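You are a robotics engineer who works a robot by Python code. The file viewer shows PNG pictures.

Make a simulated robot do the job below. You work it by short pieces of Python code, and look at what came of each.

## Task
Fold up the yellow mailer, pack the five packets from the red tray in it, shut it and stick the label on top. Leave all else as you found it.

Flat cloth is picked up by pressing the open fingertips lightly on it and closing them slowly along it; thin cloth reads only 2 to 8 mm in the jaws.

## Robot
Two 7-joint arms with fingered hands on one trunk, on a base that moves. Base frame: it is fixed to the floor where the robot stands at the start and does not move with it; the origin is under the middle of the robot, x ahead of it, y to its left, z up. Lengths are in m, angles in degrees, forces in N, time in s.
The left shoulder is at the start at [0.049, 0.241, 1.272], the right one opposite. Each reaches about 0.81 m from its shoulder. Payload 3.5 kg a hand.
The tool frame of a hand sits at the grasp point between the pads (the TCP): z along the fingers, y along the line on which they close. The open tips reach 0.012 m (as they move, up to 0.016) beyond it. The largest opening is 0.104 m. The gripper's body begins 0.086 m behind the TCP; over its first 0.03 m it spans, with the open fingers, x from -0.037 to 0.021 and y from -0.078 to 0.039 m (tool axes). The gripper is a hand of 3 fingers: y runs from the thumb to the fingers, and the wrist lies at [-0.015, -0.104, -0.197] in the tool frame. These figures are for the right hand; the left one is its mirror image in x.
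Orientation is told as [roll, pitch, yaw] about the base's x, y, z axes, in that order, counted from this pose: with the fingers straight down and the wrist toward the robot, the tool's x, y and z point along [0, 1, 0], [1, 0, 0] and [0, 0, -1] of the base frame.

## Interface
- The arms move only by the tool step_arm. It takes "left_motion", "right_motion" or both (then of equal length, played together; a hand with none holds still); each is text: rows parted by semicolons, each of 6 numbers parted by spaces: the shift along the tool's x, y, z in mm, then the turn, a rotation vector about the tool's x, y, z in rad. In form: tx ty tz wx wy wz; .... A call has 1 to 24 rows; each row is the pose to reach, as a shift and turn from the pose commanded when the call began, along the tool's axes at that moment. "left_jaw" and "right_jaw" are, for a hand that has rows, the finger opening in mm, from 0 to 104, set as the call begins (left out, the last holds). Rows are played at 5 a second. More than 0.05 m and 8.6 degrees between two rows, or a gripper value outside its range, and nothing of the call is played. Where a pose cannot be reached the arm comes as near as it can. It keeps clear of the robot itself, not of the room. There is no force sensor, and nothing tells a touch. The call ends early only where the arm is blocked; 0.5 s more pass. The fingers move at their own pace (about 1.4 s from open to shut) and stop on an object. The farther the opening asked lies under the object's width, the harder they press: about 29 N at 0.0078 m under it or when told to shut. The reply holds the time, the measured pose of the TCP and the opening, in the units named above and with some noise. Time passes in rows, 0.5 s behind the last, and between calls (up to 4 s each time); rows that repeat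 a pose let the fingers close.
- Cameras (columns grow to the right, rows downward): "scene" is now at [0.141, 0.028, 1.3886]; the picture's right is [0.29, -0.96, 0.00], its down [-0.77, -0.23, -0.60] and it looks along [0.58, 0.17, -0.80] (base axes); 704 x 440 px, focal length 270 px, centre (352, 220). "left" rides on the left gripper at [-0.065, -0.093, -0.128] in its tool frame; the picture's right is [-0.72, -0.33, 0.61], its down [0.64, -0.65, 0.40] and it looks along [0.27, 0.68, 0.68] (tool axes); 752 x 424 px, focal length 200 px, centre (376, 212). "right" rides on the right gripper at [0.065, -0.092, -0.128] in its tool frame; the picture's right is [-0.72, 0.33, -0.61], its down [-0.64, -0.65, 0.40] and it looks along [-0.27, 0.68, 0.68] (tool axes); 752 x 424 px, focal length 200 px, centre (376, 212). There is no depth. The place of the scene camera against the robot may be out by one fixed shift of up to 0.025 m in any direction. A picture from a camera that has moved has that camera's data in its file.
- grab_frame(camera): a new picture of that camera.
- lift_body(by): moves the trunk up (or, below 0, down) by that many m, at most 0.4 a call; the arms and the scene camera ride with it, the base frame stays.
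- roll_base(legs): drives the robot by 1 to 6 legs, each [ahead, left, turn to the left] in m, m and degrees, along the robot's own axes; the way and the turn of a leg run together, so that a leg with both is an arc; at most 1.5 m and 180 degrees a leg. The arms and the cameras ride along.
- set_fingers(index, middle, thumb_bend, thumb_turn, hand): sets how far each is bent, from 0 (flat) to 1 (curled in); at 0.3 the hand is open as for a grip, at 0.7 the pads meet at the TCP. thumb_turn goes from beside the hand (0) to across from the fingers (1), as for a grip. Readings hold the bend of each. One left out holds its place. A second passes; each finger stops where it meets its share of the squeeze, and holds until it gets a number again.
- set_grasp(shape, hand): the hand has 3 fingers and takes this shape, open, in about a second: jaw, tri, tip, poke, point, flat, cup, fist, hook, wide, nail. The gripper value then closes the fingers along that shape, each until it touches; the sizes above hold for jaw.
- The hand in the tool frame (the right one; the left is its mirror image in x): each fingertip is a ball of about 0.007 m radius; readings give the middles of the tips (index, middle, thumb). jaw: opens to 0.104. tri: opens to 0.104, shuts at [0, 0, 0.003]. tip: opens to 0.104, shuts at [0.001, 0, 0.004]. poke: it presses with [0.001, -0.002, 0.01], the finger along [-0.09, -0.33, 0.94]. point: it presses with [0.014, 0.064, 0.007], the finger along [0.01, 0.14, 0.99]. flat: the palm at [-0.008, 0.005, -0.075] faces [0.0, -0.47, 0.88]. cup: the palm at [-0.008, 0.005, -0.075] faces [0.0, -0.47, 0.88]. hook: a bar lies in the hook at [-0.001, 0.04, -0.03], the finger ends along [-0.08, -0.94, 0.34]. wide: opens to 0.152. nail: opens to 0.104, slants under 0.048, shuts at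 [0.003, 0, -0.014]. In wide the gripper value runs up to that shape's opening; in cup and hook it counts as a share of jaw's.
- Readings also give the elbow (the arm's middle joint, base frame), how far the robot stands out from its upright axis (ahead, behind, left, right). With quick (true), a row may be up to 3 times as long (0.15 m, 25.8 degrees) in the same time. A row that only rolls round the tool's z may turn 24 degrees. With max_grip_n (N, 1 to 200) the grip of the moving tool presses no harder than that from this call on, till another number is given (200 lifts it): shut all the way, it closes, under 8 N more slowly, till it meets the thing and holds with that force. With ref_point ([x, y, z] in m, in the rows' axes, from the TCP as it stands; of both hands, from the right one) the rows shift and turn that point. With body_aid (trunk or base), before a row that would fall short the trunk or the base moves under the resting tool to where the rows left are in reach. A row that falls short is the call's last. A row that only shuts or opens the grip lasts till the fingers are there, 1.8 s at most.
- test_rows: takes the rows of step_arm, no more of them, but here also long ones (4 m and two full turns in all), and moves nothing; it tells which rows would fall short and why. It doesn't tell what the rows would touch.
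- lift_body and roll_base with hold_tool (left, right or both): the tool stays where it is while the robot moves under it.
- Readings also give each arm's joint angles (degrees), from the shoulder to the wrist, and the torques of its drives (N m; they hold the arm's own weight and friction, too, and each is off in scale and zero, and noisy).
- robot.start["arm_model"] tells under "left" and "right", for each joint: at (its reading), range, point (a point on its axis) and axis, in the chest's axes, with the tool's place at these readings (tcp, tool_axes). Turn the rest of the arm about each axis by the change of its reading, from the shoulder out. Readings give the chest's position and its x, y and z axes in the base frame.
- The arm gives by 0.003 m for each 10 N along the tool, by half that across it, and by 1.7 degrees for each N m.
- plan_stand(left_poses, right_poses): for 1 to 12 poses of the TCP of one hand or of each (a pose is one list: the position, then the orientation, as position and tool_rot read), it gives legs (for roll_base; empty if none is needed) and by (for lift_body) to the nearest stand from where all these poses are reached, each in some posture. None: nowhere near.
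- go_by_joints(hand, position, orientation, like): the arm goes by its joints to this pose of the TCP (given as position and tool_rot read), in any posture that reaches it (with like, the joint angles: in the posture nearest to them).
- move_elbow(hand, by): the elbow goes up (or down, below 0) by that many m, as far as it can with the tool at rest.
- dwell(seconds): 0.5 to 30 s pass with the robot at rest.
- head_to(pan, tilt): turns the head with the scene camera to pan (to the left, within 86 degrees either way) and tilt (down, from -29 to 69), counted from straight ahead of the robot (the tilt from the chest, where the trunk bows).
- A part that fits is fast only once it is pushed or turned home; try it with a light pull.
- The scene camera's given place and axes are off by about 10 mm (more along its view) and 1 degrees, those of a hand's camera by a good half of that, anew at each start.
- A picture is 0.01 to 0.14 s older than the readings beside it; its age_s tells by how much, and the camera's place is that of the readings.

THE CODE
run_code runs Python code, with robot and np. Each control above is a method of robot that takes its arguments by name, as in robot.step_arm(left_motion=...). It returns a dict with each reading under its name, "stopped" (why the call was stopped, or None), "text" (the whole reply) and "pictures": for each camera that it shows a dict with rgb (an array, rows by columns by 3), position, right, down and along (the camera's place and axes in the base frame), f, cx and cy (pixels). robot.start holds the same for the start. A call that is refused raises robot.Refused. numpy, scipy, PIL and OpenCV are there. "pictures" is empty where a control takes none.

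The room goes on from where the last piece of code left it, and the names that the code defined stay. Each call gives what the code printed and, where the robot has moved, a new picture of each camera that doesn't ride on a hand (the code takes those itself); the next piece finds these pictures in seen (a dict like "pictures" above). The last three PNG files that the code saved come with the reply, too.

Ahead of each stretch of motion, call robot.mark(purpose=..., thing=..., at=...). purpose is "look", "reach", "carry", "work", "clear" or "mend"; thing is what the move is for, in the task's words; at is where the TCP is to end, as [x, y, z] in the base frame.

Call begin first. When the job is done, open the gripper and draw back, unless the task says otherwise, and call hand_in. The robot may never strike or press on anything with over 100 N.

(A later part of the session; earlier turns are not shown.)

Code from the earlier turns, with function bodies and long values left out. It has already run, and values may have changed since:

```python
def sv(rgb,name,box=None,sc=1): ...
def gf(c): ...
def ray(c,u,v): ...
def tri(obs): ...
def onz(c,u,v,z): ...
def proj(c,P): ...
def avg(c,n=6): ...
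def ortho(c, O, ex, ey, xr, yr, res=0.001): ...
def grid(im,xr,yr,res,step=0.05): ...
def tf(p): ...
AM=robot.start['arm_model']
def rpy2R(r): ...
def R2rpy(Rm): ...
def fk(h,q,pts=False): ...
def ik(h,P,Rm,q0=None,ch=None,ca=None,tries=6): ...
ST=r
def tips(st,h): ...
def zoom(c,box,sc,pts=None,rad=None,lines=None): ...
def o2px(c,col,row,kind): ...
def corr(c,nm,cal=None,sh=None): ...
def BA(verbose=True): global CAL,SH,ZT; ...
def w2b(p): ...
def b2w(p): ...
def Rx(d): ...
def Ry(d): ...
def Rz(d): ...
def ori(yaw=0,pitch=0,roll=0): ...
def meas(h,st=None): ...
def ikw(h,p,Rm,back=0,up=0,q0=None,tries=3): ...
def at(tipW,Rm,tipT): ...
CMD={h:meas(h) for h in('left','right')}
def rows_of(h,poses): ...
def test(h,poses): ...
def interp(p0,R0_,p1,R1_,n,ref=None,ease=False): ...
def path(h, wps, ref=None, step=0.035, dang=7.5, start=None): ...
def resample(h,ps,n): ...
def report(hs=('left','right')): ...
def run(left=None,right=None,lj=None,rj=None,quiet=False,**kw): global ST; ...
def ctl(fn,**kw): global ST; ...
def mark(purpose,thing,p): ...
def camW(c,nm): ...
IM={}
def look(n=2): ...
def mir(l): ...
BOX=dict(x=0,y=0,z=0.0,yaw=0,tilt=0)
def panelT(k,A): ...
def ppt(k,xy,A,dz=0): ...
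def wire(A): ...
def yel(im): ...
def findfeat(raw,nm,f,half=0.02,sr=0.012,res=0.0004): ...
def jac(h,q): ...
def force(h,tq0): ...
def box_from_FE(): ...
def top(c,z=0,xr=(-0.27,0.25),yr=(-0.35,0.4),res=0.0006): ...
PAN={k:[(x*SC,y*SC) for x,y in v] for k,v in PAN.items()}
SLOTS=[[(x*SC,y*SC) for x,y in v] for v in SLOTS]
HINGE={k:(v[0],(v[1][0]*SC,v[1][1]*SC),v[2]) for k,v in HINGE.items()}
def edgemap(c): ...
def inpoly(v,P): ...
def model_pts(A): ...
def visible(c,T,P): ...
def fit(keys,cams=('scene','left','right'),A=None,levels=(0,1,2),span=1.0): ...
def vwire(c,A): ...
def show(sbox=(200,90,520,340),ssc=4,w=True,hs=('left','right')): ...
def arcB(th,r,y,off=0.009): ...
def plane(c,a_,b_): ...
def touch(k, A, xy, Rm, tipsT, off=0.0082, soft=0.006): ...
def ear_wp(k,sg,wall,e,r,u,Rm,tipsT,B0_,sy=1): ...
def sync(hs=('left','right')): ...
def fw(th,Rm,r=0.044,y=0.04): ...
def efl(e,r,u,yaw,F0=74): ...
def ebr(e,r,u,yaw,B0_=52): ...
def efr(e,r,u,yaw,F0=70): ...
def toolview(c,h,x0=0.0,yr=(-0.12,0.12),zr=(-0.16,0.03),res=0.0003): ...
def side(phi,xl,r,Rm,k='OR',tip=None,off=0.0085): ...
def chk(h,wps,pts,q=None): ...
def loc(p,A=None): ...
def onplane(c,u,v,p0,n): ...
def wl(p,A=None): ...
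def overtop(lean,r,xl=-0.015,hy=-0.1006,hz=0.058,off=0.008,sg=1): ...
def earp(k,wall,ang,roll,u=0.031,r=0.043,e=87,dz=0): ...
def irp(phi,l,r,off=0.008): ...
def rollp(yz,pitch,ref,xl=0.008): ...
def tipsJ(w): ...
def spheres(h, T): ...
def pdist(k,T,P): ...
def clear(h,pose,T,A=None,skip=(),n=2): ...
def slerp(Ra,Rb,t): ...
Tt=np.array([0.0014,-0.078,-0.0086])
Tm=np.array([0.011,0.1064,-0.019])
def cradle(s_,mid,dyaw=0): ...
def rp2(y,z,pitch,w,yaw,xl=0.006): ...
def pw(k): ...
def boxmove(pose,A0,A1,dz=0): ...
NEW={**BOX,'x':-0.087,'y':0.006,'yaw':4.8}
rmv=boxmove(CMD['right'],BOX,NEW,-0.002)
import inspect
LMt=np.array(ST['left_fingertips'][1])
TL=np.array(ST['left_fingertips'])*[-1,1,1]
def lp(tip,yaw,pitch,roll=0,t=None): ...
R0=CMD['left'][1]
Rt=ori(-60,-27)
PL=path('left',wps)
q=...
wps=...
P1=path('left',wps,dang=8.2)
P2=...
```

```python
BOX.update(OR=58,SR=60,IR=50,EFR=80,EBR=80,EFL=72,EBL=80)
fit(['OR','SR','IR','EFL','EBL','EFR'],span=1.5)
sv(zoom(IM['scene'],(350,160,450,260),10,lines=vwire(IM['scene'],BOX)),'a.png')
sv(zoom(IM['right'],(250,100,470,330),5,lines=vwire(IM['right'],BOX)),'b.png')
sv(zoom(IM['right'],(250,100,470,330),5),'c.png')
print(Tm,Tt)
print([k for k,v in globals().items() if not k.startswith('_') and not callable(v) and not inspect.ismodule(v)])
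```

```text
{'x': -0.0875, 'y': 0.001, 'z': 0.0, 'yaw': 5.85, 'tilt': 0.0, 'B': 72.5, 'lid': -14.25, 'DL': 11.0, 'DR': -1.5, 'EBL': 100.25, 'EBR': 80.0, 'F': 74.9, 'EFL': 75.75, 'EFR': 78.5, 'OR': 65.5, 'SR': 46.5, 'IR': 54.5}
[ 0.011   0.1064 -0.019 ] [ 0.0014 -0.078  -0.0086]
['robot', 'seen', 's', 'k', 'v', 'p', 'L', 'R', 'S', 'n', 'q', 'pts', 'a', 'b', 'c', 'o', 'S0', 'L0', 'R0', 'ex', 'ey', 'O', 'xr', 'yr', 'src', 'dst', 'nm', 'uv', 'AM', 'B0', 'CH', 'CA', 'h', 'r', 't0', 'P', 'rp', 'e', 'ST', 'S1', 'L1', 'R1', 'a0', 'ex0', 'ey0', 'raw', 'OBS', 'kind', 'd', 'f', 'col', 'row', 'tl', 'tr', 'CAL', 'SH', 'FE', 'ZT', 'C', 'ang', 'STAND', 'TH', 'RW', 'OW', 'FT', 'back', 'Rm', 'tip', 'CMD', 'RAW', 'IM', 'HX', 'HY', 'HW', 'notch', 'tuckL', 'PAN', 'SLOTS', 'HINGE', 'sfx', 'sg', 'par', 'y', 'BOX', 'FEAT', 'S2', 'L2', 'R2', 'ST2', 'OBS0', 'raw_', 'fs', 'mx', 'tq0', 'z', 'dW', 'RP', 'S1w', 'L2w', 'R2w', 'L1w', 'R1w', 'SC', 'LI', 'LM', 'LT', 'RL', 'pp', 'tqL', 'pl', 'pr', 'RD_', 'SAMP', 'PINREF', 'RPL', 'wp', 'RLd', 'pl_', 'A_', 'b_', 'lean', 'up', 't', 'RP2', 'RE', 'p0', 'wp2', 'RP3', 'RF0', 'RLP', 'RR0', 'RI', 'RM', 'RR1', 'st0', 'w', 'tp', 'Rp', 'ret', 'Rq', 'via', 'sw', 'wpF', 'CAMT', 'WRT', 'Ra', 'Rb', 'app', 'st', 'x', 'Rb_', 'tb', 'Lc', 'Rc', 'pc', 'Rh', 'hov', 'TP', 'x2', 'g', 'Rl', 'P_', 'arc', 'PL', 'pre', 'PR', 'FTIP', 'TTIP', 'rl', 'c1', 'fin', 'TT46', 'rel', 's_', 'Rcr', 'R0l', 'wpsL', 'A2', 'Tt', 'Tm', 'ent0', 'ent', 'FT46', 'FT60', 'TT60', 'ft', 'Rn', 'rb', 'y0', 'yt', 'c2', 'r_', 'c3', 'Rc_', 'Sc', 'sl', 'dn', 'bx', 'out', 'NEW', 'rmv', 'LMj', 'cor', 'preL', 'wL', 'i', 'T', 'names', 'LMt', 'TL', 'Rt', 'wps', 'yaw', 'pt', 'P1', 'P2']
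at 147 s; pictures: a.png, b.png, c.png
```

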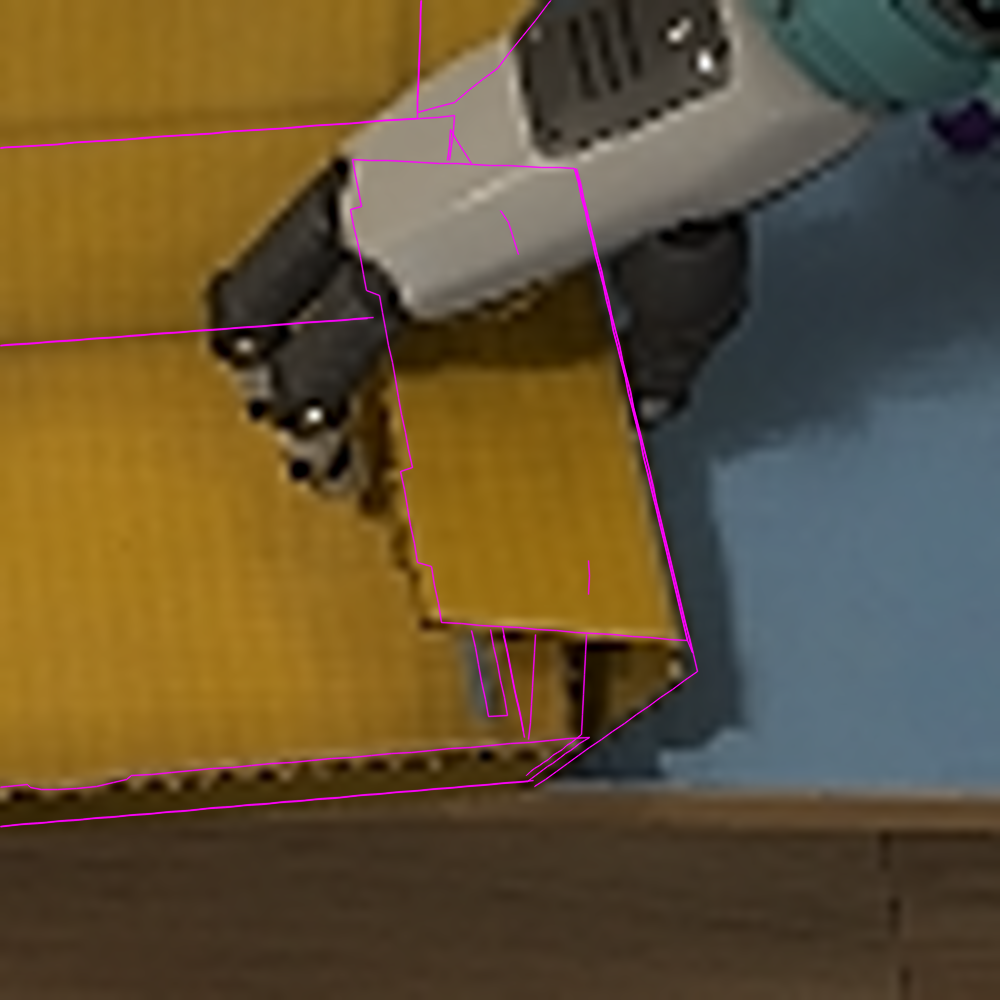

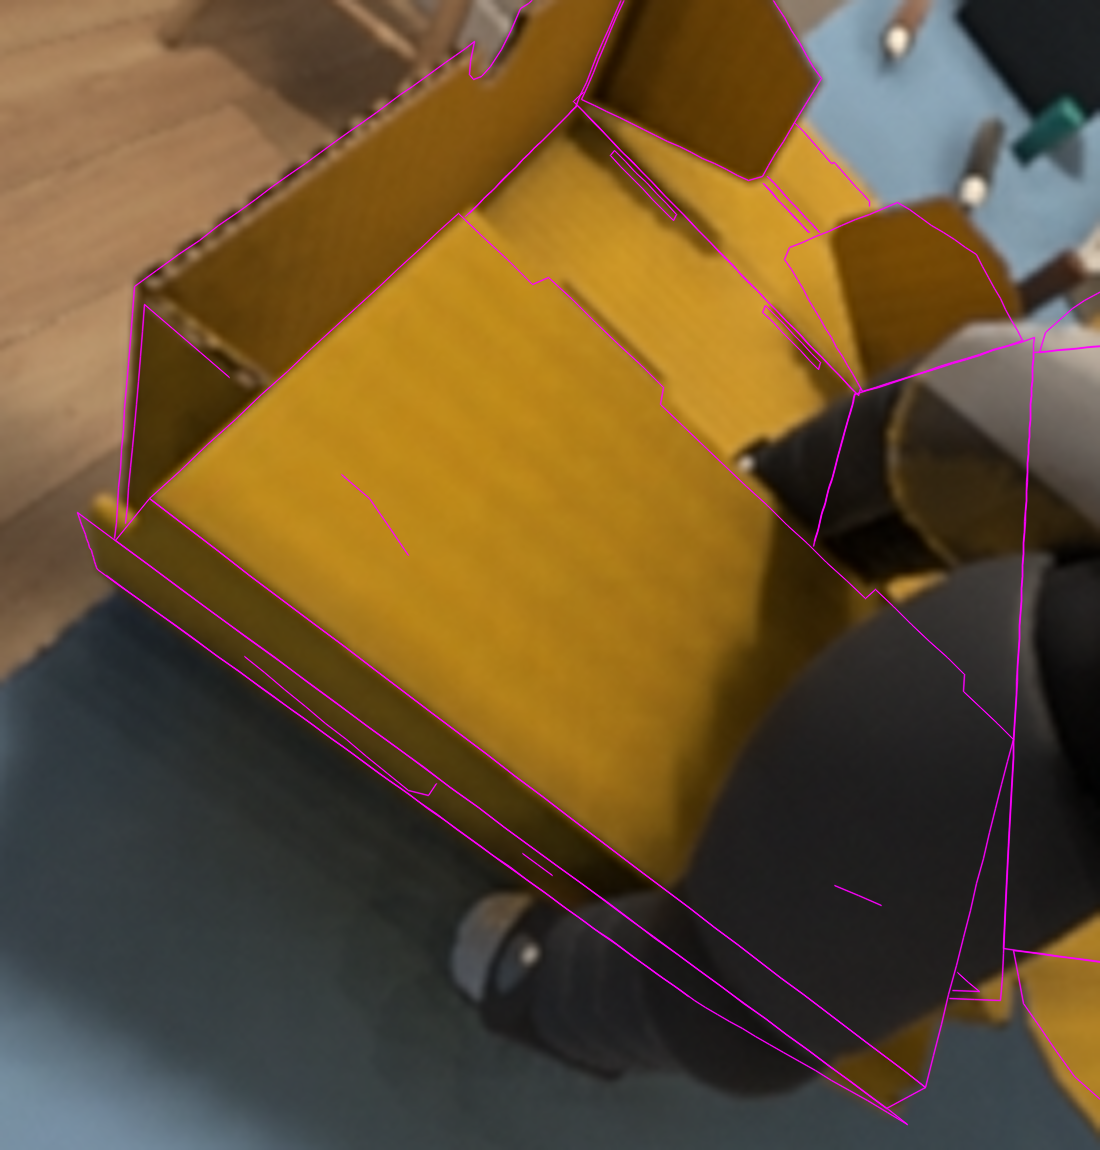

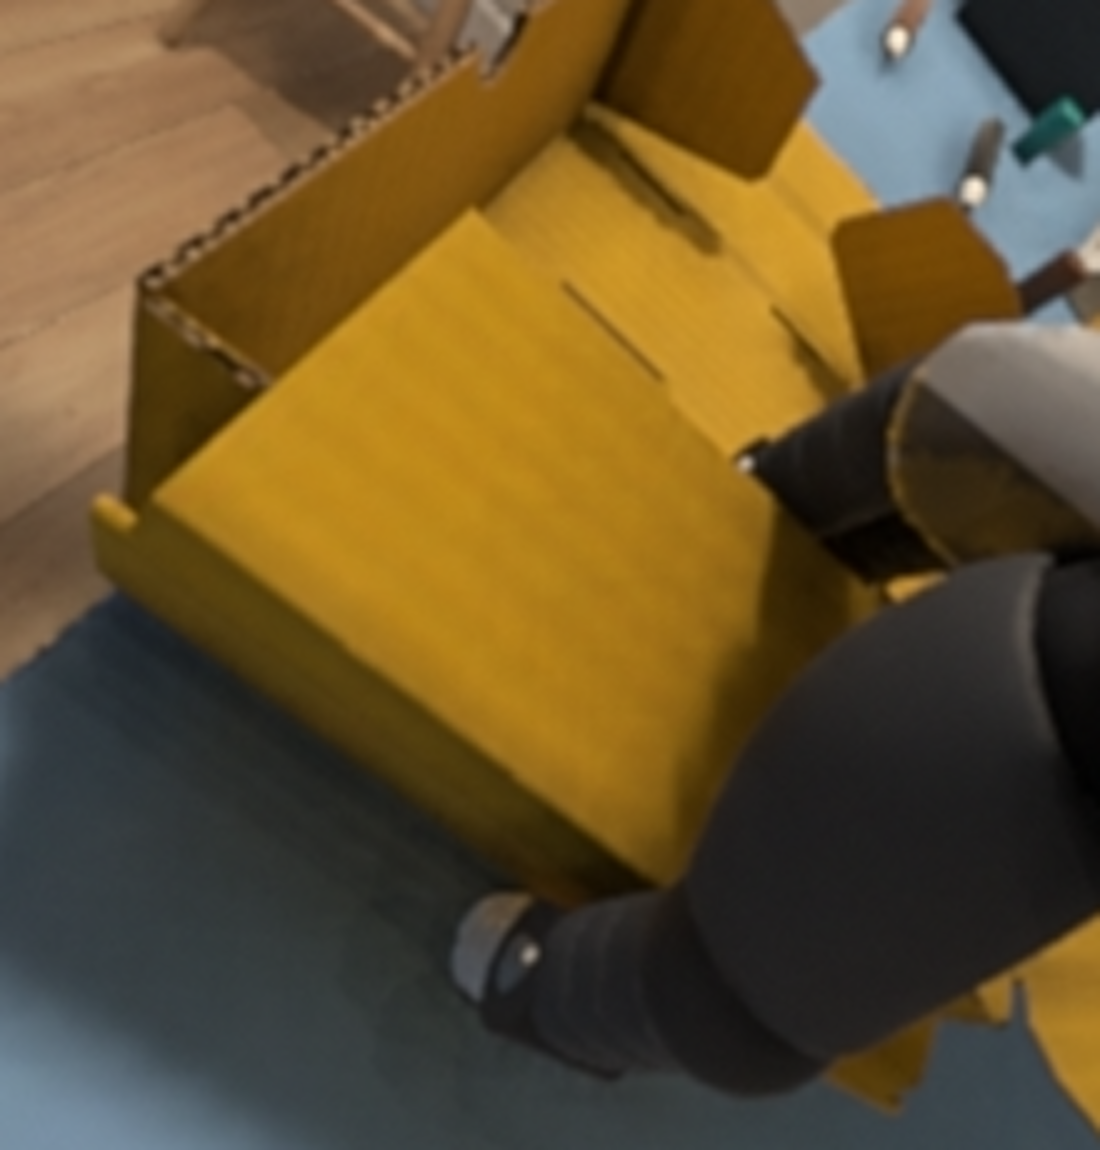

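```python
for k in['ent0','ent','wpsL','s_','A2','out','FT46','FT60','TT60','c2','c3','dn']:
    v=globals()[k];print(k,v if not isinstance(v,list) else [w[0].round(3) if isinstance(w,tuple) else w for w in v])
for k in('ent0','ent','out'):
    v=globals()[k]
    try: print(k,(v[0]+v[1]@Tm).round(3),(v[0]+v[1]@Tt).round(3))
    except Exception as e: print(e)
BOX.update(EBL=70,y=0.002)
fit(['EBL'],span=2,cams=('right','left'))
for k in('EBL','EFL','DL','EBR','EFR'): print(k,np.array([loc(p) for p in pw(k)[0]]).round(3).tolist())
print(robot.start['text'][:1500])
```

```text
ent0 (array([-0.1031,  0.1177,  0.0371]), array([[ 0.0573,  0.9967, -0.0567],
       [ 0.3057, -0.0716, -0.9494],
       [-0.9504,  0.0371, -0.3088]]))
ent (array([-0.1034,  0.0992,  0.0321]), array([[ 0.0573,  0.9967, -0.0567],
       [ 0.3057, -0.0716, -0.9494],
       [-0.9504,  0.0371, -0.3088]]))
wpsL [array([-0.078,  0.123,  0.066]), array([-0.088,  0.143,  0.088]), array([-0.084,  0.162,  0.082]), array([-0.073,  0.149,  0.052])]
s_ 35
A2 {'x': -0.0886, 'y': 0.014000000000000002, 'z': 0.0, 'yaw': -5.624999999999999, 'tilt': 0, 'B': 71, 'lid': 0.0, 'DL': 11, 'DR': -1.5, 'EBL': 84, 'EBR': 90, 'F': 76.0, 'EFL': 84, 'EFR': 95, 'OR': 90, 'SR': 49.5, 'IR': 55.0}
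out (array([-0.1012,  0.1372,  0.0445]), array([[ 0.0573,  0.9967, -0.0567],
       [ 0.3057, -0.0716, -0.9494],
       [-0.9504,  0.0371, -0.3088]]))
FT46 [0.     0.0305 0.0044]
FT60 [0.     0.0375 0.0044]
TT60 [ 0.    -0.038  0.003]
c2 [array([-0.09 , -0.079,  0.036]), array([-0.09 , -0.082,  0.035]), array([-0.091, -0.082,  0.036]), array([-0.091, -0.081,  0.037])]
c3 [array([-0.094, -0.084,  0.034]), array([-0.096, -0.089,  0.032]), array([-0.098, -0.091,  0.031])]
dn [array([-0.098, -0.091,  0.027]), array([-0.098, -0.091,  0.023]), array([-0.098, -0.091,  0.019]), array([-0.098, -0.091,  0.015]), array([-0.098, -0.091,  0.012])]
ent0 [0.005 0.132 0.036] [-0.18   0.132  0.036]
ent [0.004 0.113 0.031] [-0.181  0.113  0.031]
out [0.007 0.151 0.044] [-0.178  0.151  0.043]
{'x': -0.0875, 'y': 0.002, 'z': 0.0, 'yaw': 5.85, 'tilt': 0.0, 'B': 72.5, 'lid': -14.25, 'DL': 11.0, 'DR': -1.5, 'EBL': 43.0, 'EBR': 80.0, 'F': 74.9, 'EFL': 75.75, 'EFR': 78.5, 'OR': 65.5, 'SR': 46.5, 'IR': 54.5}
EBL [[0.064, 0.105, 0.004], [0.027, 0.147, 0.015], [0.026, 0.149, 0.019], [0.036, 0.149, 0.051], [0.057, 0.13, 0.058], [0.08, 0.105, 0.053], [0.064, 0.105, 0.004]]
EFL [[-0.064, 0.105, 0.004], [-0.011, 0.119, 0.018], [-0.009, 0.119, 0.022], [-0.017, 0.119, 0.054], [-0.044, 0.113, 0.061], [-0.077, 0.105, 0.054], [-0.064, 0.105, 0.004]]
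DL [[0.082, 0.096, 0.057], [0.082, 0.105, 0.059], [0.084, 0.115, 0.067], [0.091, 0.128, 0.083], [0.102, 0.145, 0.107], [0.126, 0.145, 0.146], [0.142, 0.096, 0.154], [0.082, 0.096, 0.057]]
EBR [[0.064, -0.105, 0.004], [0.01, -0.114, 0.02], [0.009, -0.115, 0.024], [0.019, -0.115, 0.056], [0.046, -0.111, 0.061], [0.08, -0.105, 0.053], [0.064, -0.105, 0.004]]
EFR [[-0.064, -0.105, 0.004], [-0.01, -0.116, 0.018], [-0.008, -0.116, 0.022], [-0.017, -0.116, 0.054], [-0.044, -0.111, 0.061], [-0.077, -0.105, 0.054], [-0.064, -0.105, 0.004]]
t: 0.0
left_position: [0.3363, 0.2322, 0.9186]
left_tool_rot: [-0.1, 0.0, 0.0]
left_gripper_width: 0.1034
left_shape: jaw
left_bend: [0.3, 0.3, 0.3, 0.97]
left_fingertips: [[-0.0058, 0.0578, 0.0033], [0.0112, 0.0586, 0.0042], [0.0003, -0.0589, 0.0012]]
left_joint angles: [-10.2, 24.7, -9.6, 142.4, 7.1, -86.9, 25.1]
left_joint torques: [2.05, 2.68, 2.28, 5.31, -0.25, 0.4, 0.07]
left_elbow: [0.0062, 0.3604, 0.9998]
right_position: [0.4583, -0.1128, 0.9785]
right_tool_rot: [0.0, 0.1, 0.0]
right_gripper_width: 0.1038
right_shape: jaw
right_bend: [0.3, 0.3, 0.3, 0.97]
right_fingertips: [[0.0056, 0.0578, 0.003], [-0.0109, 0.0581, 0.0032], [-0.0009, -0.0586, 0.0019]]
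right_joint angles: [32.3, 16.1, -37.3, 120.0, 7.1, -102.7, 41.2]
right_joint torques: [9.98, -0.79, 2.26, 4.77, -0.34, 0.58, 0.09]
right_elbow: [0.2084, -0.309, 1.0244]
trunk travel left (down, up): [-0.368, 0.386]
robot x, y, heading: [0.0022, 0.0037, -0.2]
stands out: [0.535, 0.24, 0.427, 0.375]
chest position: [0.0285, 0.0006, 1.2735]
chest axes: [[0.9968, 0.0, -0.0796], [0.0, 1.0, 0.0], [0.0796, 0.0, 0.9968]]
head pan, tilt: [16.6, 53.1]
at 147 s; pictures: none, as the robot has not moved
```

```python
BOX.update(EBL=78)
Tm=np.array([0.0114,0.1014,-0.0148]);Tt=np.array([0.0107,-0.0771,-0.0085])
ent0=cradle(35,(0.001,0.125,0.037));ent=cradle(35,(0.001,0.099,0.031))
Re=ent[1];Rt=CMD['left'][1]
wps=[lp((-0.183,0.25,0.02),-60,-27),(at((-0.10,0.225,0.07),slerp(Rt,Re,0.47),LMt),slerp(Rt,Re,0.47)),
     (ent0[0]+[-0.015,0.05,0.014],slerp(Rt,Re,0.9)),ent0]
PL=path('left',wps,dang=8.2)+path('left',[ent],step=0.013,start=ent0);print(len(PL));q=None
for p in PL:
    e,q=ikw('left',p[0],p[1],q0=q)
    print(p[0].round(3),'tip',loc(p[0]+p[1]@Tm).round(3),'th',loc(p[0]+p[1]@Tt).round(3),round(e,1),q.round(0),clear('left',p,TL,n=2))
def thp(y,z,pitch,w,xl=0.02,sg=-1):
    # thumb tip centre at local (xl,y,z); sg=-1 right end, +1 left end
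    Rm=ori(BOX['yaw']-90*sg,pitch);return (at(wl((xl,y,z)),Rm,(0,-(w/2000+0.008),0.003)),Rm)
print(loc(CMD['right'][0]))
PR=path('right',[thp(-0.146,0.030,-4,70),thp(-0.150,0.040,-20,70),thp(-0.146,0.040,-36,70)],dang=6);q=None
for p in PR:
    e,q=ikw('right',p[0],p[1],q0=q)
    print(loc(p[0]+p[1]@tipsJ(70)[0]).round(3),round(e,1),q.round(0),clear('right',p,tipsJ(70),{**BOX,'OR':60},n=3))
```

```text
17
[-0.229  0.308 -0.06 ] tip [-0.065  0.247 -0.   ] th [-0.13   0.389 -0.087] 0.0 [ -15.   34.    2.   77.  112.  -61. -111.] [(13.0, 'mid', 'IL'), (66.8, 'mid', 'SL')]
[-0.235  0.317 -0.039] tip [-0.07   0.256  0.02 ] th [-0.134  0.399 -0.067] 0.0 [ -18.   36.    4.   82.  113.  -61. -108.] [(29.4, 'mid', 'IL'), (79.0, 'mid', 'SL')]
[-0.226  0.303 -0.026] tip [-0.052  0.249  0.032] th [-0.135  0.381 -0.055] 0.0 [-19.  36.   3.  86. 113. -58. -98.] [(30.4, 'mid', 'IL'), (75.0, 'mid', 'SL')]
[-0.217  0.289 -0.013] tip [-0.035  0.242  0.044] th [-0.135  0.362 -0.043] 0.0 [-19.  37.   2.  89. 113. -54. -89.] [(37.4, 'mid', 'IL'), (37.5, 'mid', 'desk')]
[-0.208  0.275 -0.   ] tip [-0.019  0.235  0.053] th [-0.134  0.343 -0.03 ] 0.0 [-19.  37.   1.  93. 112. -50. -79.] [(46.3, 'mid', 'IL'), (47.5, 'mid', 'desk')]
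[-0.199  0.261  0.013] tip [-0.004  0.229  0.062] th [-0.134  0.323 -0.016] 0.0 [-19.  38.  -1.  96. 111. -45. -68.] [(54.8, 'mid', 'IL'), (56.3, 'mid', 'desk')]
[-0.19   0.248  0.026] tip [0.01  0.223 0.07 ] th [-0.133  0.303 -0.001] 0.0 [-19.  40.  -3.  99. 109. -41. -58.] [(62.5, 'mid', 'IL'), (64.0, 'mid', 'desk')]
[-0.177  0.23   0.032] tip [0.027 0.212 0.07 ] th [-0.127  0.279  0.007] 0.0 [-16.  40.  -7. 101. 106. -36. -47.] [(62.2, 'mid', 'IL'), (63.7, 'mid', 'desk')]
[-0.164  0.212  0.037] tip [0.042 0.202 0.069] th [-0.12   0.255  0.015] 0.0 [-14.  40. -11. 102. 101. -32. -35.] [(61.2, 'mid', 'IL'), (62.7, 'mid', 'desk')]
[-0.151  0.195  0.043] tip [0.056 0.191 0.067] th [-0.113  0.231  0.024] 0.0 [-11.  40. -15. 103.  95. -28. -21.] [(52.2, 'thumb', 'IL'), (61.0, 'mid', 'desk')]
[-0.138  0.177  0.048] tip [0.069 0.18  0.065] th [-0.105  0.206  0.034] 0.0 [ -8.  38. -17. 104.  85. -27.  -6.] [(49.3, 'thumb', 'IL'), (51.6, 'mid', 'DL')]
[-0.125  0.16   0.053] tip [0.081 0.169 0.062] th [-0.096  0.182  0.044] 0.0 [ -6.  34. -16. 105.  74. -29.   9.] [(39.6, 'mid', 'DL'), (48.5, 'thumb', 'OL')]
[-0.117  0.135  0.046] tip [0.086 0.148 0.05 ] th [-0.092  0.153  0.04 ] 0.0 [ -5.  28. -17. 103.  66. -31.  15.] [(28.7, 'mid', 'DL'), (35.3, 'mid', 'B')]
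[-0.11   0.11   0.039] tip [0.09  0.126 0.038] th [-0.088  0.124  0.036] 0.0 [ -4.  22. -17. 101.  59. -32.  21.] [(15.8, 'thumb', 'F'), (17.0, 'thumb', 'EFL')]
[-0.109  0.101  0.037] tip [0.09  0.118 0.036] th [-0.088  0.115  0.034] 0.0 [ -4.  21. -18. 101.  57. -32.  21.] [(10.2, 'thumb', 'F'), (11.4, 'thumb', 'EFL')]
[-0.108  0.092  0.035] tip [0.09  0.109 0.034] th [-0.088  0.106  0.032] 0.0 [ -3.  20. -18. 100.  56. -32.  22.] [(3.5, 'idx', 'EFL'), (6.9, 'thumb', 'F')]
[-0.107  0.084  0.033] tip [0.09  0.1   0.032] th [-0.088  0.098  0.03 ] 0.0 [ -3.  18. -19. 100.  54. -32.  22.] [(-1.8, 'idx', 'EFL'), (1.0, 'thumb', 'F')]
[ 0.0144 -0.1007  0.027 ]
[ 0.014 -0.061  0.035] 0.0 [ 49.  29. -60.  71.  91. -65. -73.] [(3.9, 'thumb', 'OR'), (3.9, 'thumb', 'SR'), (4.7, 'idx', 'IR')]
[ 0.014 -0.063  0.046] 0.0 [ 48.  29. -57.  70.  97. -66. -78.] [(2.2, 'idx', 'IR'), (8.6, 'thumb', 'SR'), (8.8, 'thumb', 'OR')]
[ 0.014 -0.066  0.057] 0.0 [ 46.  30. -53.  68. 102. -67. -83.] [(1.2, 'idx', 'IR'), (10.6, 'thumb', 'OR'), (10.6, 'thumb', 'SR')]
[ 0.014 -0.069  0.068] 0.0 [ 45.  30. -50.  65. 107. -69. -88.] [(1.4, 'idx', 'IR'), (9.6, 'thumb', 'OR'), (10.1, 'thumb', 'SR')]
[ 0.014 -0.071  0.075] 0.0 [ 44.  29. -47.  61. 111. -72. -94.] [(1.4, 'mid', 'IR'), (8.7, 'thumb', 'OR'), (9.4, 'thumb', 'SR')]
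[ 0.014 -0.074  0.083] 0.0 [ 43.  27. -45.  56. 115. -75. -99.] [(1.4, 'mid', 'IR'), (7.5, 'thumb', 'OR'), (8.4, 'thumb', 'SR')]
[ 0.014 -0.076  0.089] 0.0 [  43.   25.  -42.   51.  119.  -79. -104.] [(5.8, 'thumb', 'OR'), (6.0, 'mid', 'IR'), (7.1, 'thumb', 'SR')]
at 147 s; pictures: none, as the robot has not moved
```

```python
PL=path('left',wps,dang=8.2)
mark('mend','yellow mailer, right inner wall that sprang back',PL[-1][0])
run(left=PL,right=[CMD['right']]*2+PR+[PR[-1]]*(len(PL)-2-len(PR)),rj=70)
look();BOX.update(OR=60);fit(['x','y','yaw','B','F','lid','OR','SR','IR','EFL','EBL'],span=0.7);show()
print([loc(p).round(4) for p in b2w(tips(ST,'left'))])
```

```text
t 150.5
left p [-0.1074  0.1066  0.0396] err mm [ 2.6 -3.   0.1] deg [-0.   0.2 -0.2] w 0.058 bend [0.92, 0.04, 0.0, 1.0] 
   q [-0.1, 29.4, -25.8, 100.9, 57.0, -25.4, 30.0] tq [4.01, 2.4, 2.93, 5.51, 0.34, 0.53, -0.02] 
   tips [[-0.1248, 0.1381, 0.0681], [-0.0079, 0.1335, 0.0377], [-0.1852, 0.1116, 0.0368]]
right p [-0.0556 -0.1077  0.0682] err mm [0.5 0.7 0.5] deg [-0.3  0.2  0. ] w 0.0685 bend [0.43, 0.43, 0.45, 0.99] 
   q [42.6, 25.3, -42.5, 50.9, 118.8, -79.1, -103.1] tq [12.52, 1.87, 2.8, 3.98, 0.83, -0.18, 0.08] 
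   tips [[-0.0646, -0.0724, 0.0896], [-0.0477, -0.0703, 0.089], [-0.0523, -0.1408, 0.0402]]
{'x': -0.0876, 'y': 0.0039, 'z': 0.0, 'yaw': 5.675, 'tilt': 0.0, 'B': 68.0, 'lid': -7.5, 'DL': 11.0, 'DR': -1.5, 'EBL': 87.15, 'EBR': 80.0, 'F': 74.9, 'EFL': 79.95, 'EFR': 78.5, 'OR': 53.7, 'SR': 56.55, 'IR': 48.5}
[array([-0.0237,  0.1372,  0.0681]), array([0.0921, 0.1211, 0.0377]), array([-0.0865,  0.1169,  0.0368])]
at 150 s; pictures: scene, a.png, b.png, c.png
```

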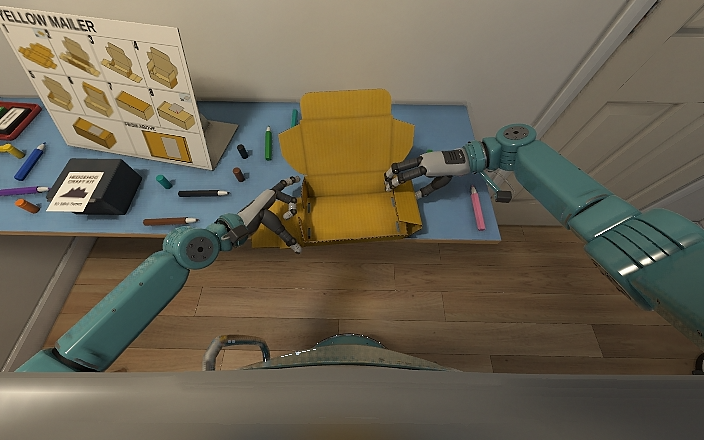

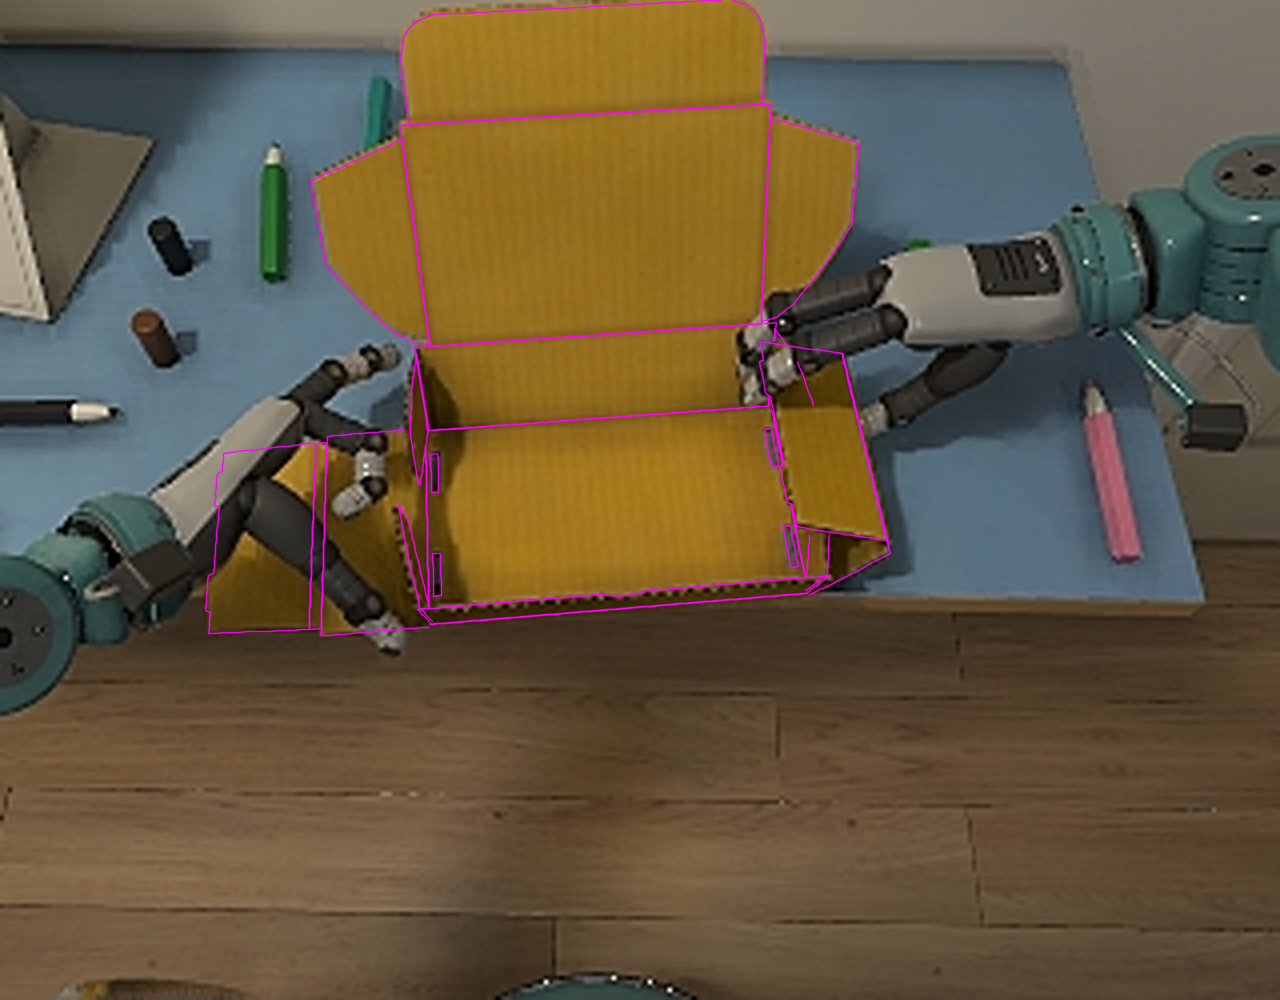

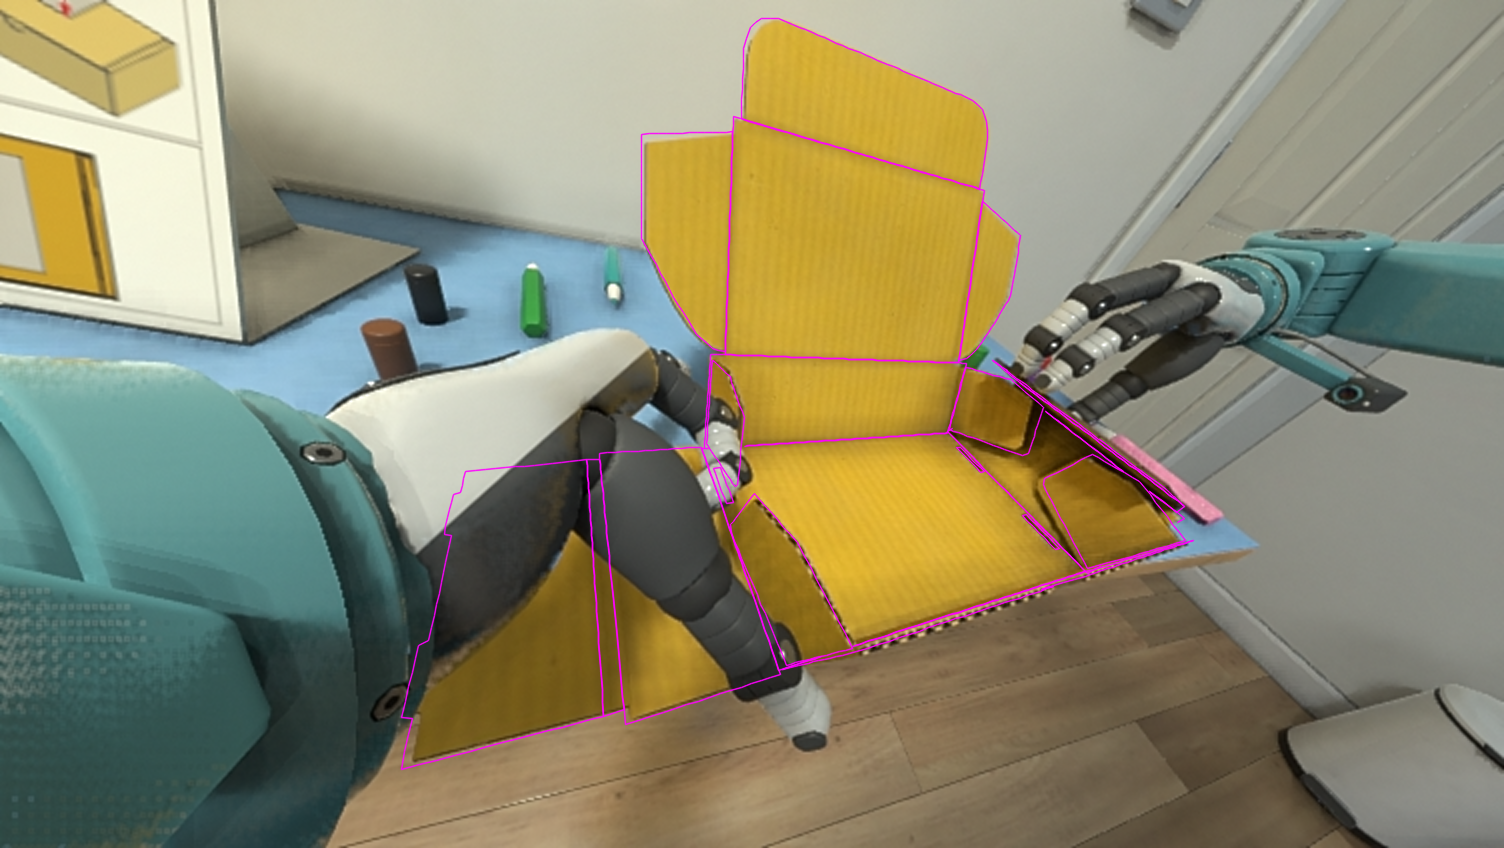

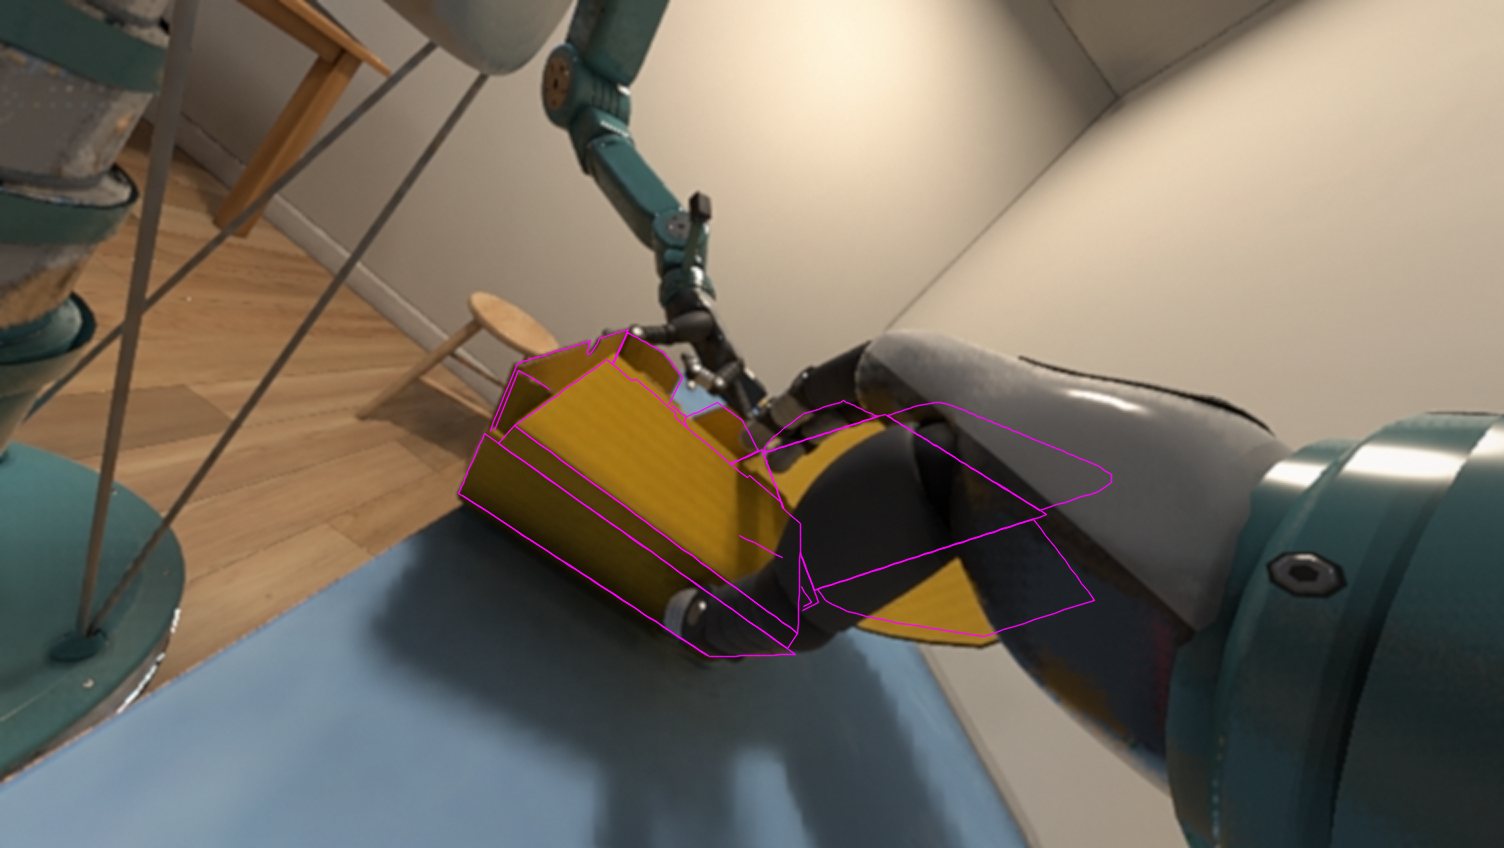

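```python
ent=cradle(35,(0.0,0.099,0.032))
mark('work','long walls of the mailer',ent[0])
run(left=path('left',[ent],step=0.013))
ctl('set_fingers',middle=0.3,thumb_bend=0.3,hand='left');report(('left',))
look();BOX.update(B=88,F=88,lid=-3);fit(['x','y','yaw','B','F','lid','OR','SR','IR','EFL','EBL','EFR','EBR'],span=1.3);show()
print([loc(p).round(4) for p in b2w(tips(ST,'left'))])
```

```text
t 151.3
left p [-0.1049  0.0828  0.0346] err mm [ 3.3 -2.8  0.1] deg [ 0.1 -0.   0.1] w 0.058 bend [0.92, 0.03, 0.0, 1.0] 
   q [0.4, 24.7, -26.2, 99.7, 51.5, -26.7, 31.6] tq [3.34, 1.45, 2.74, 6.11, 0.2, 0.51, 0.04] 
   tips [[-0.1223, 0.1142, 0.0631], [-0.0046, 0.1099, 0.0333], [-0.1815, 0.0909, 0.0287]]
left p [-0.1054  0.0823  0.0374] err mm [ 2.8 -3.3  2.9] deg [ 0.1 -0.   0.2] w 0.0461 bend [0.92, 0.3, 0.33, 1.0] 
   q [0.3, 24.5, -26.1, 99.7, 51.4, -26.7, 31.6] tq [3.99, 2.2, 2.2, 5.88, 0.4, 0.5, -0.01] 
   tips [[-0.123, 0.1137, 0.0659], [-0.0475, 0.0867, 0.0237], [-0.1601, 0.0811, 0.0299]]
{'x': -0.0965, 'y': -0.0131, 'z': 0.0, 'yaw': 12.01, 'tilt': 0.0, 'B': 95.65, 'lid': -4.5, 'DL': 11.0, 'DR': -1.5, 'EBL': 100.5, 'EBR': 83.9, 'F': 82.3, 'EFL': 93.3, 'EFR': 75.5, 'OR': 57.6, 'SR': 58.05, 'IR': 48.5}
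[array([0.0005, 0.1295, 0.0659]), array([0.0687, 0.0874, 0.0237]), array([-0.0426,  0.1054,  0.0299])]
at 153 s; pictures: scene, a.png, b.png, c.png
```

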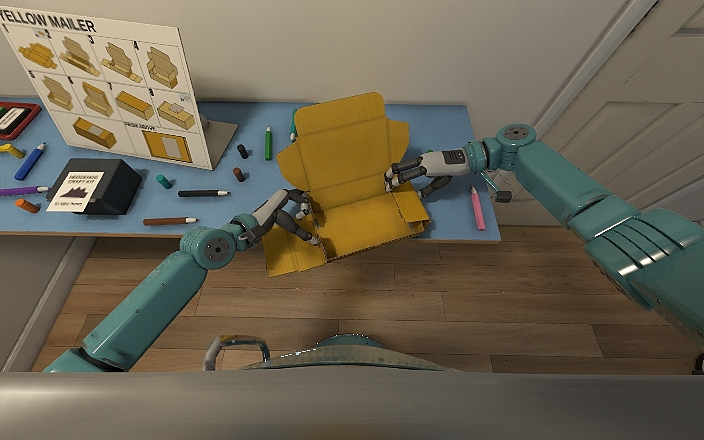

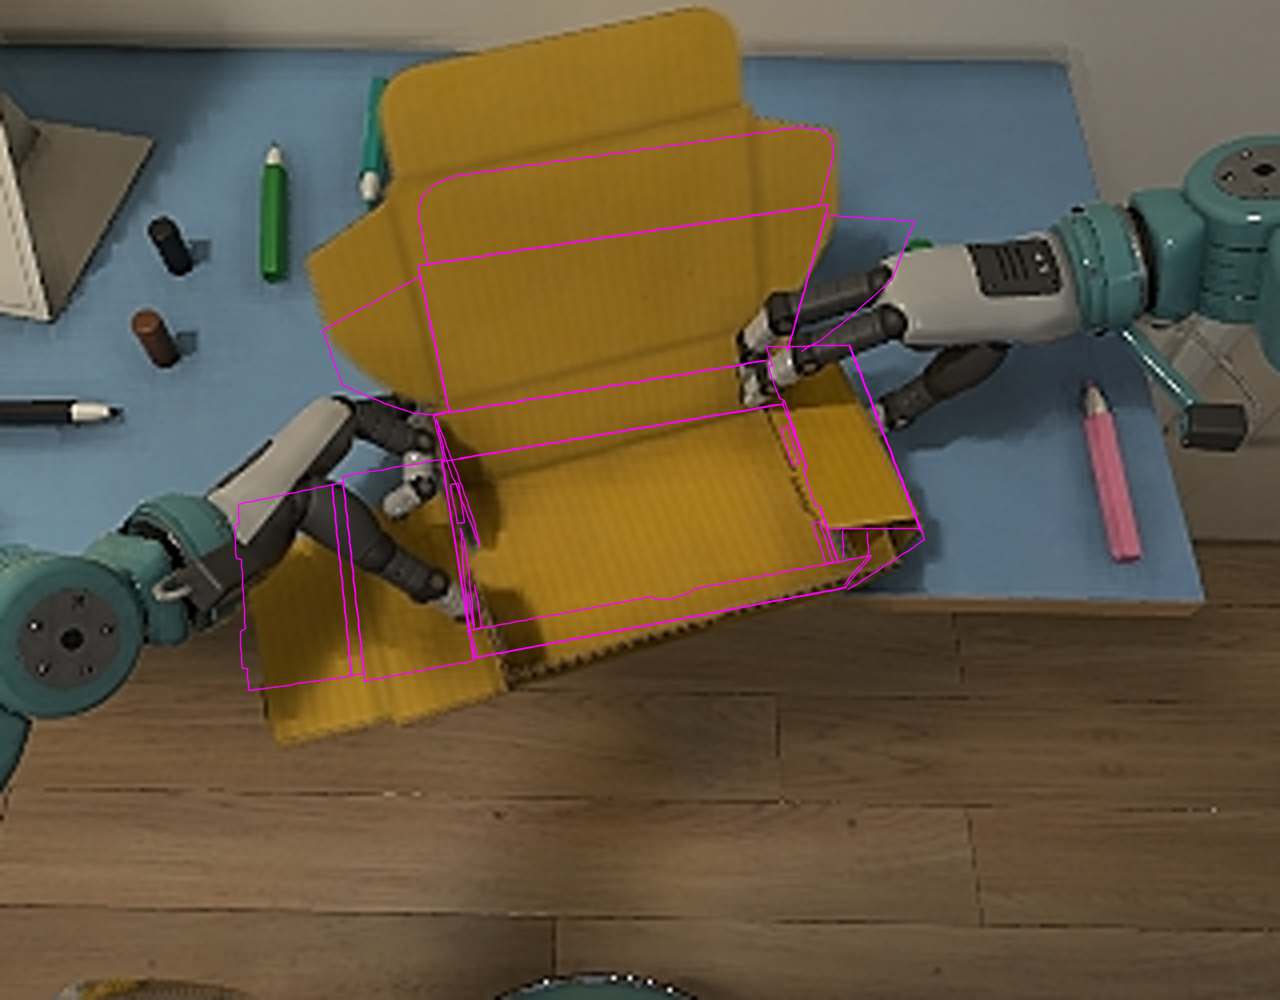

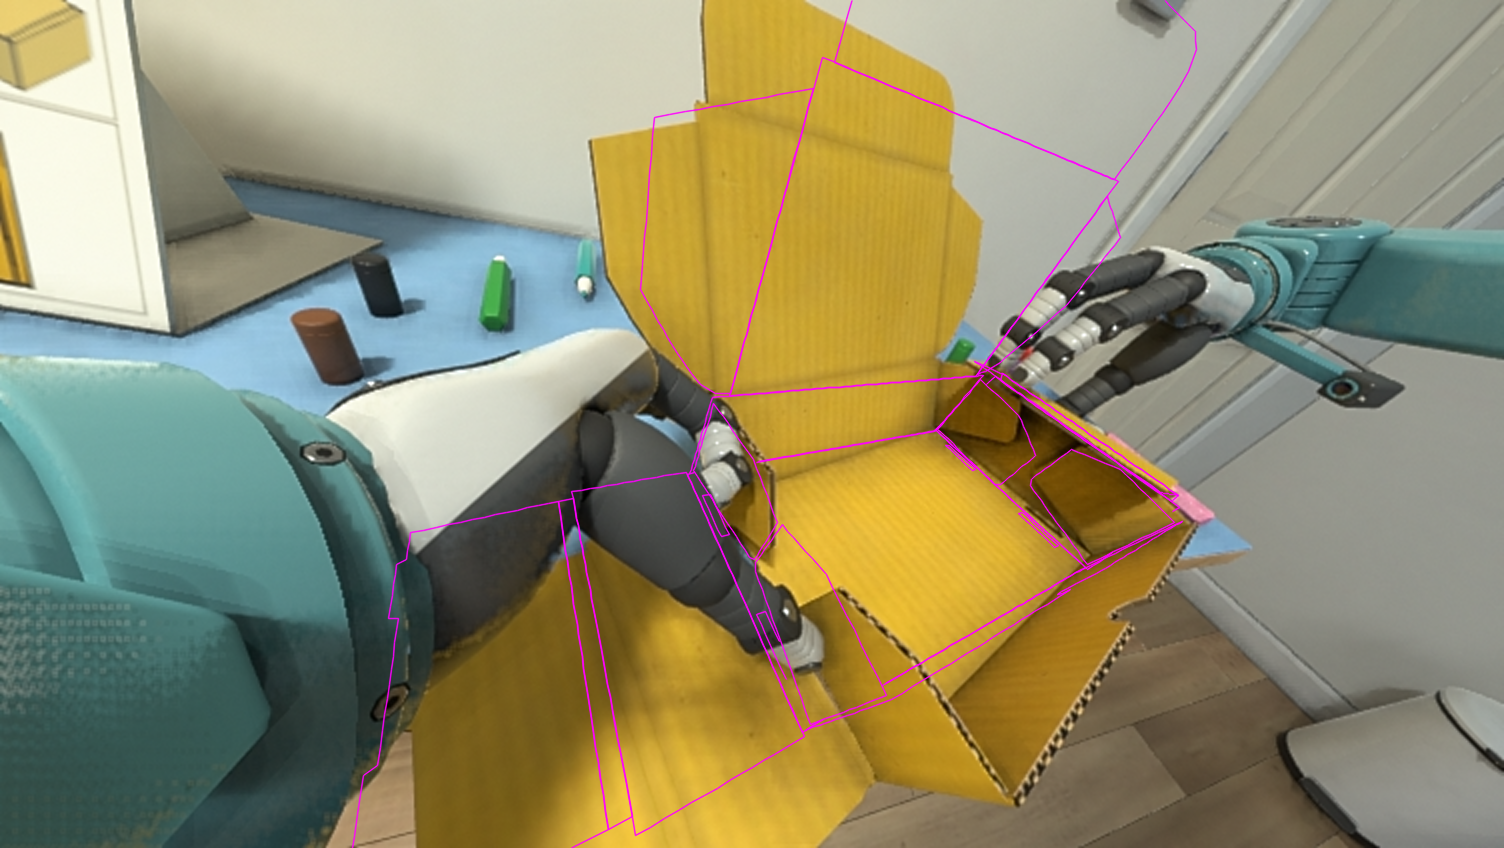

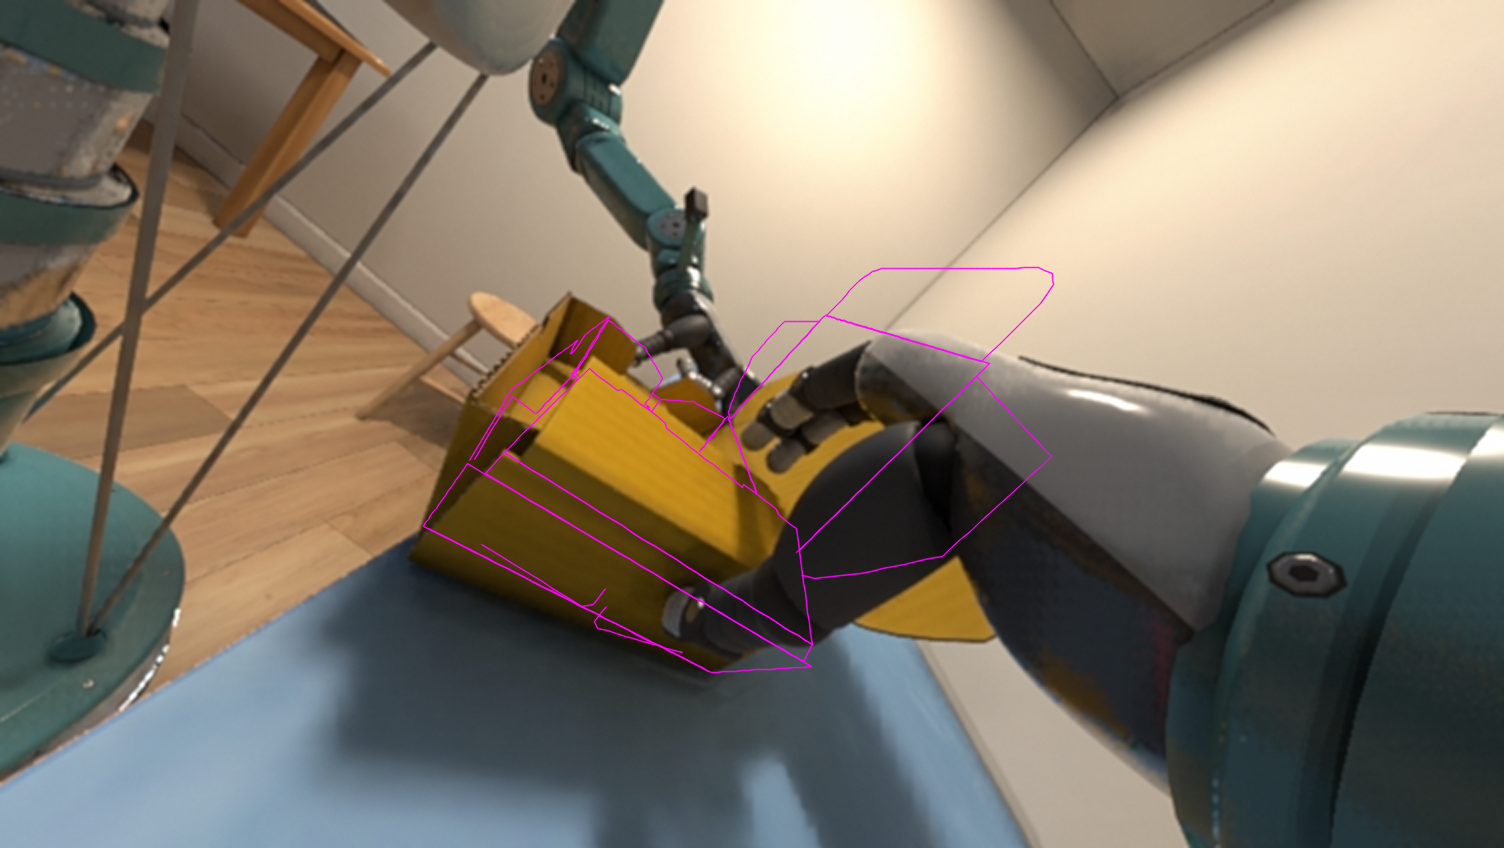

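```python
BOX.update(x=-0.115,y=-0.018,yaw=15,B=69,F=75,lid=-7,OR=60,SR=55,IR=49,EFL=88,EBL=92,EFR=78,EBR=80)
fit(['x','y','yaw','B','F','lid'],span=1.5);fit(['x','y','yaw','B','F','lid','OR','SR','IR','EFL','EBL','EFR','EBR'],span=0.7);show()
for h in('left','right'): print([loc(p).round(4) for p in b2w(tips(ST,h))])
print(ST['left_fingertips'])
```

```text
{'x': -0.104, 'y': -0.0225, 'z': 0.0, 'yaw': 18.675, 'tilt': 0.0, 'B': 67.5, 'lid': -6.25, 'DL': 11.0, 'DR': -1.5, 'EBL': 92.0, 'EBR': 80.0, 'F': 75.75, 'EFL': 88.0, 'EFR': 78.0, 'OR': 60.0, 'SR': 55.0, 'IR': 49.0}
{'x': -0.104, 'y': -0.0226, 'z': 0.0, 'yaw': 18.85, 'tilt': 0.0, 'B': 67.5, 'lid': -6.25, 'DL': 11.0, 'DR': -1.5, 'EBL': 86.3, 'EBR': 92.75, 'F': 75.0, 'EFL': 86.5, 'EFR': 76.65, 'OR': 60.75, 'SR': 52.75, 'IR': 47.5}
[array([0.0261, 0.1351, 0.0659]), array([0.0888, 0.0852, 0.0237]), array([-0.0196,  0.1162,  0.0299])]
[array([ 0.0212, -0.0599,  0.0895]), array([ 0.0378, -0.0633,  0.0889]), array([ 0.0102, -0.1282,  0.0404])]
[[-0.0044, -0.015, -0.0431], [0.0105, 0.0582, 0.0081], [0.0084, -0.0545, 0.0017]]
at 153 s; pictures: a.png, b.png, c.png
```

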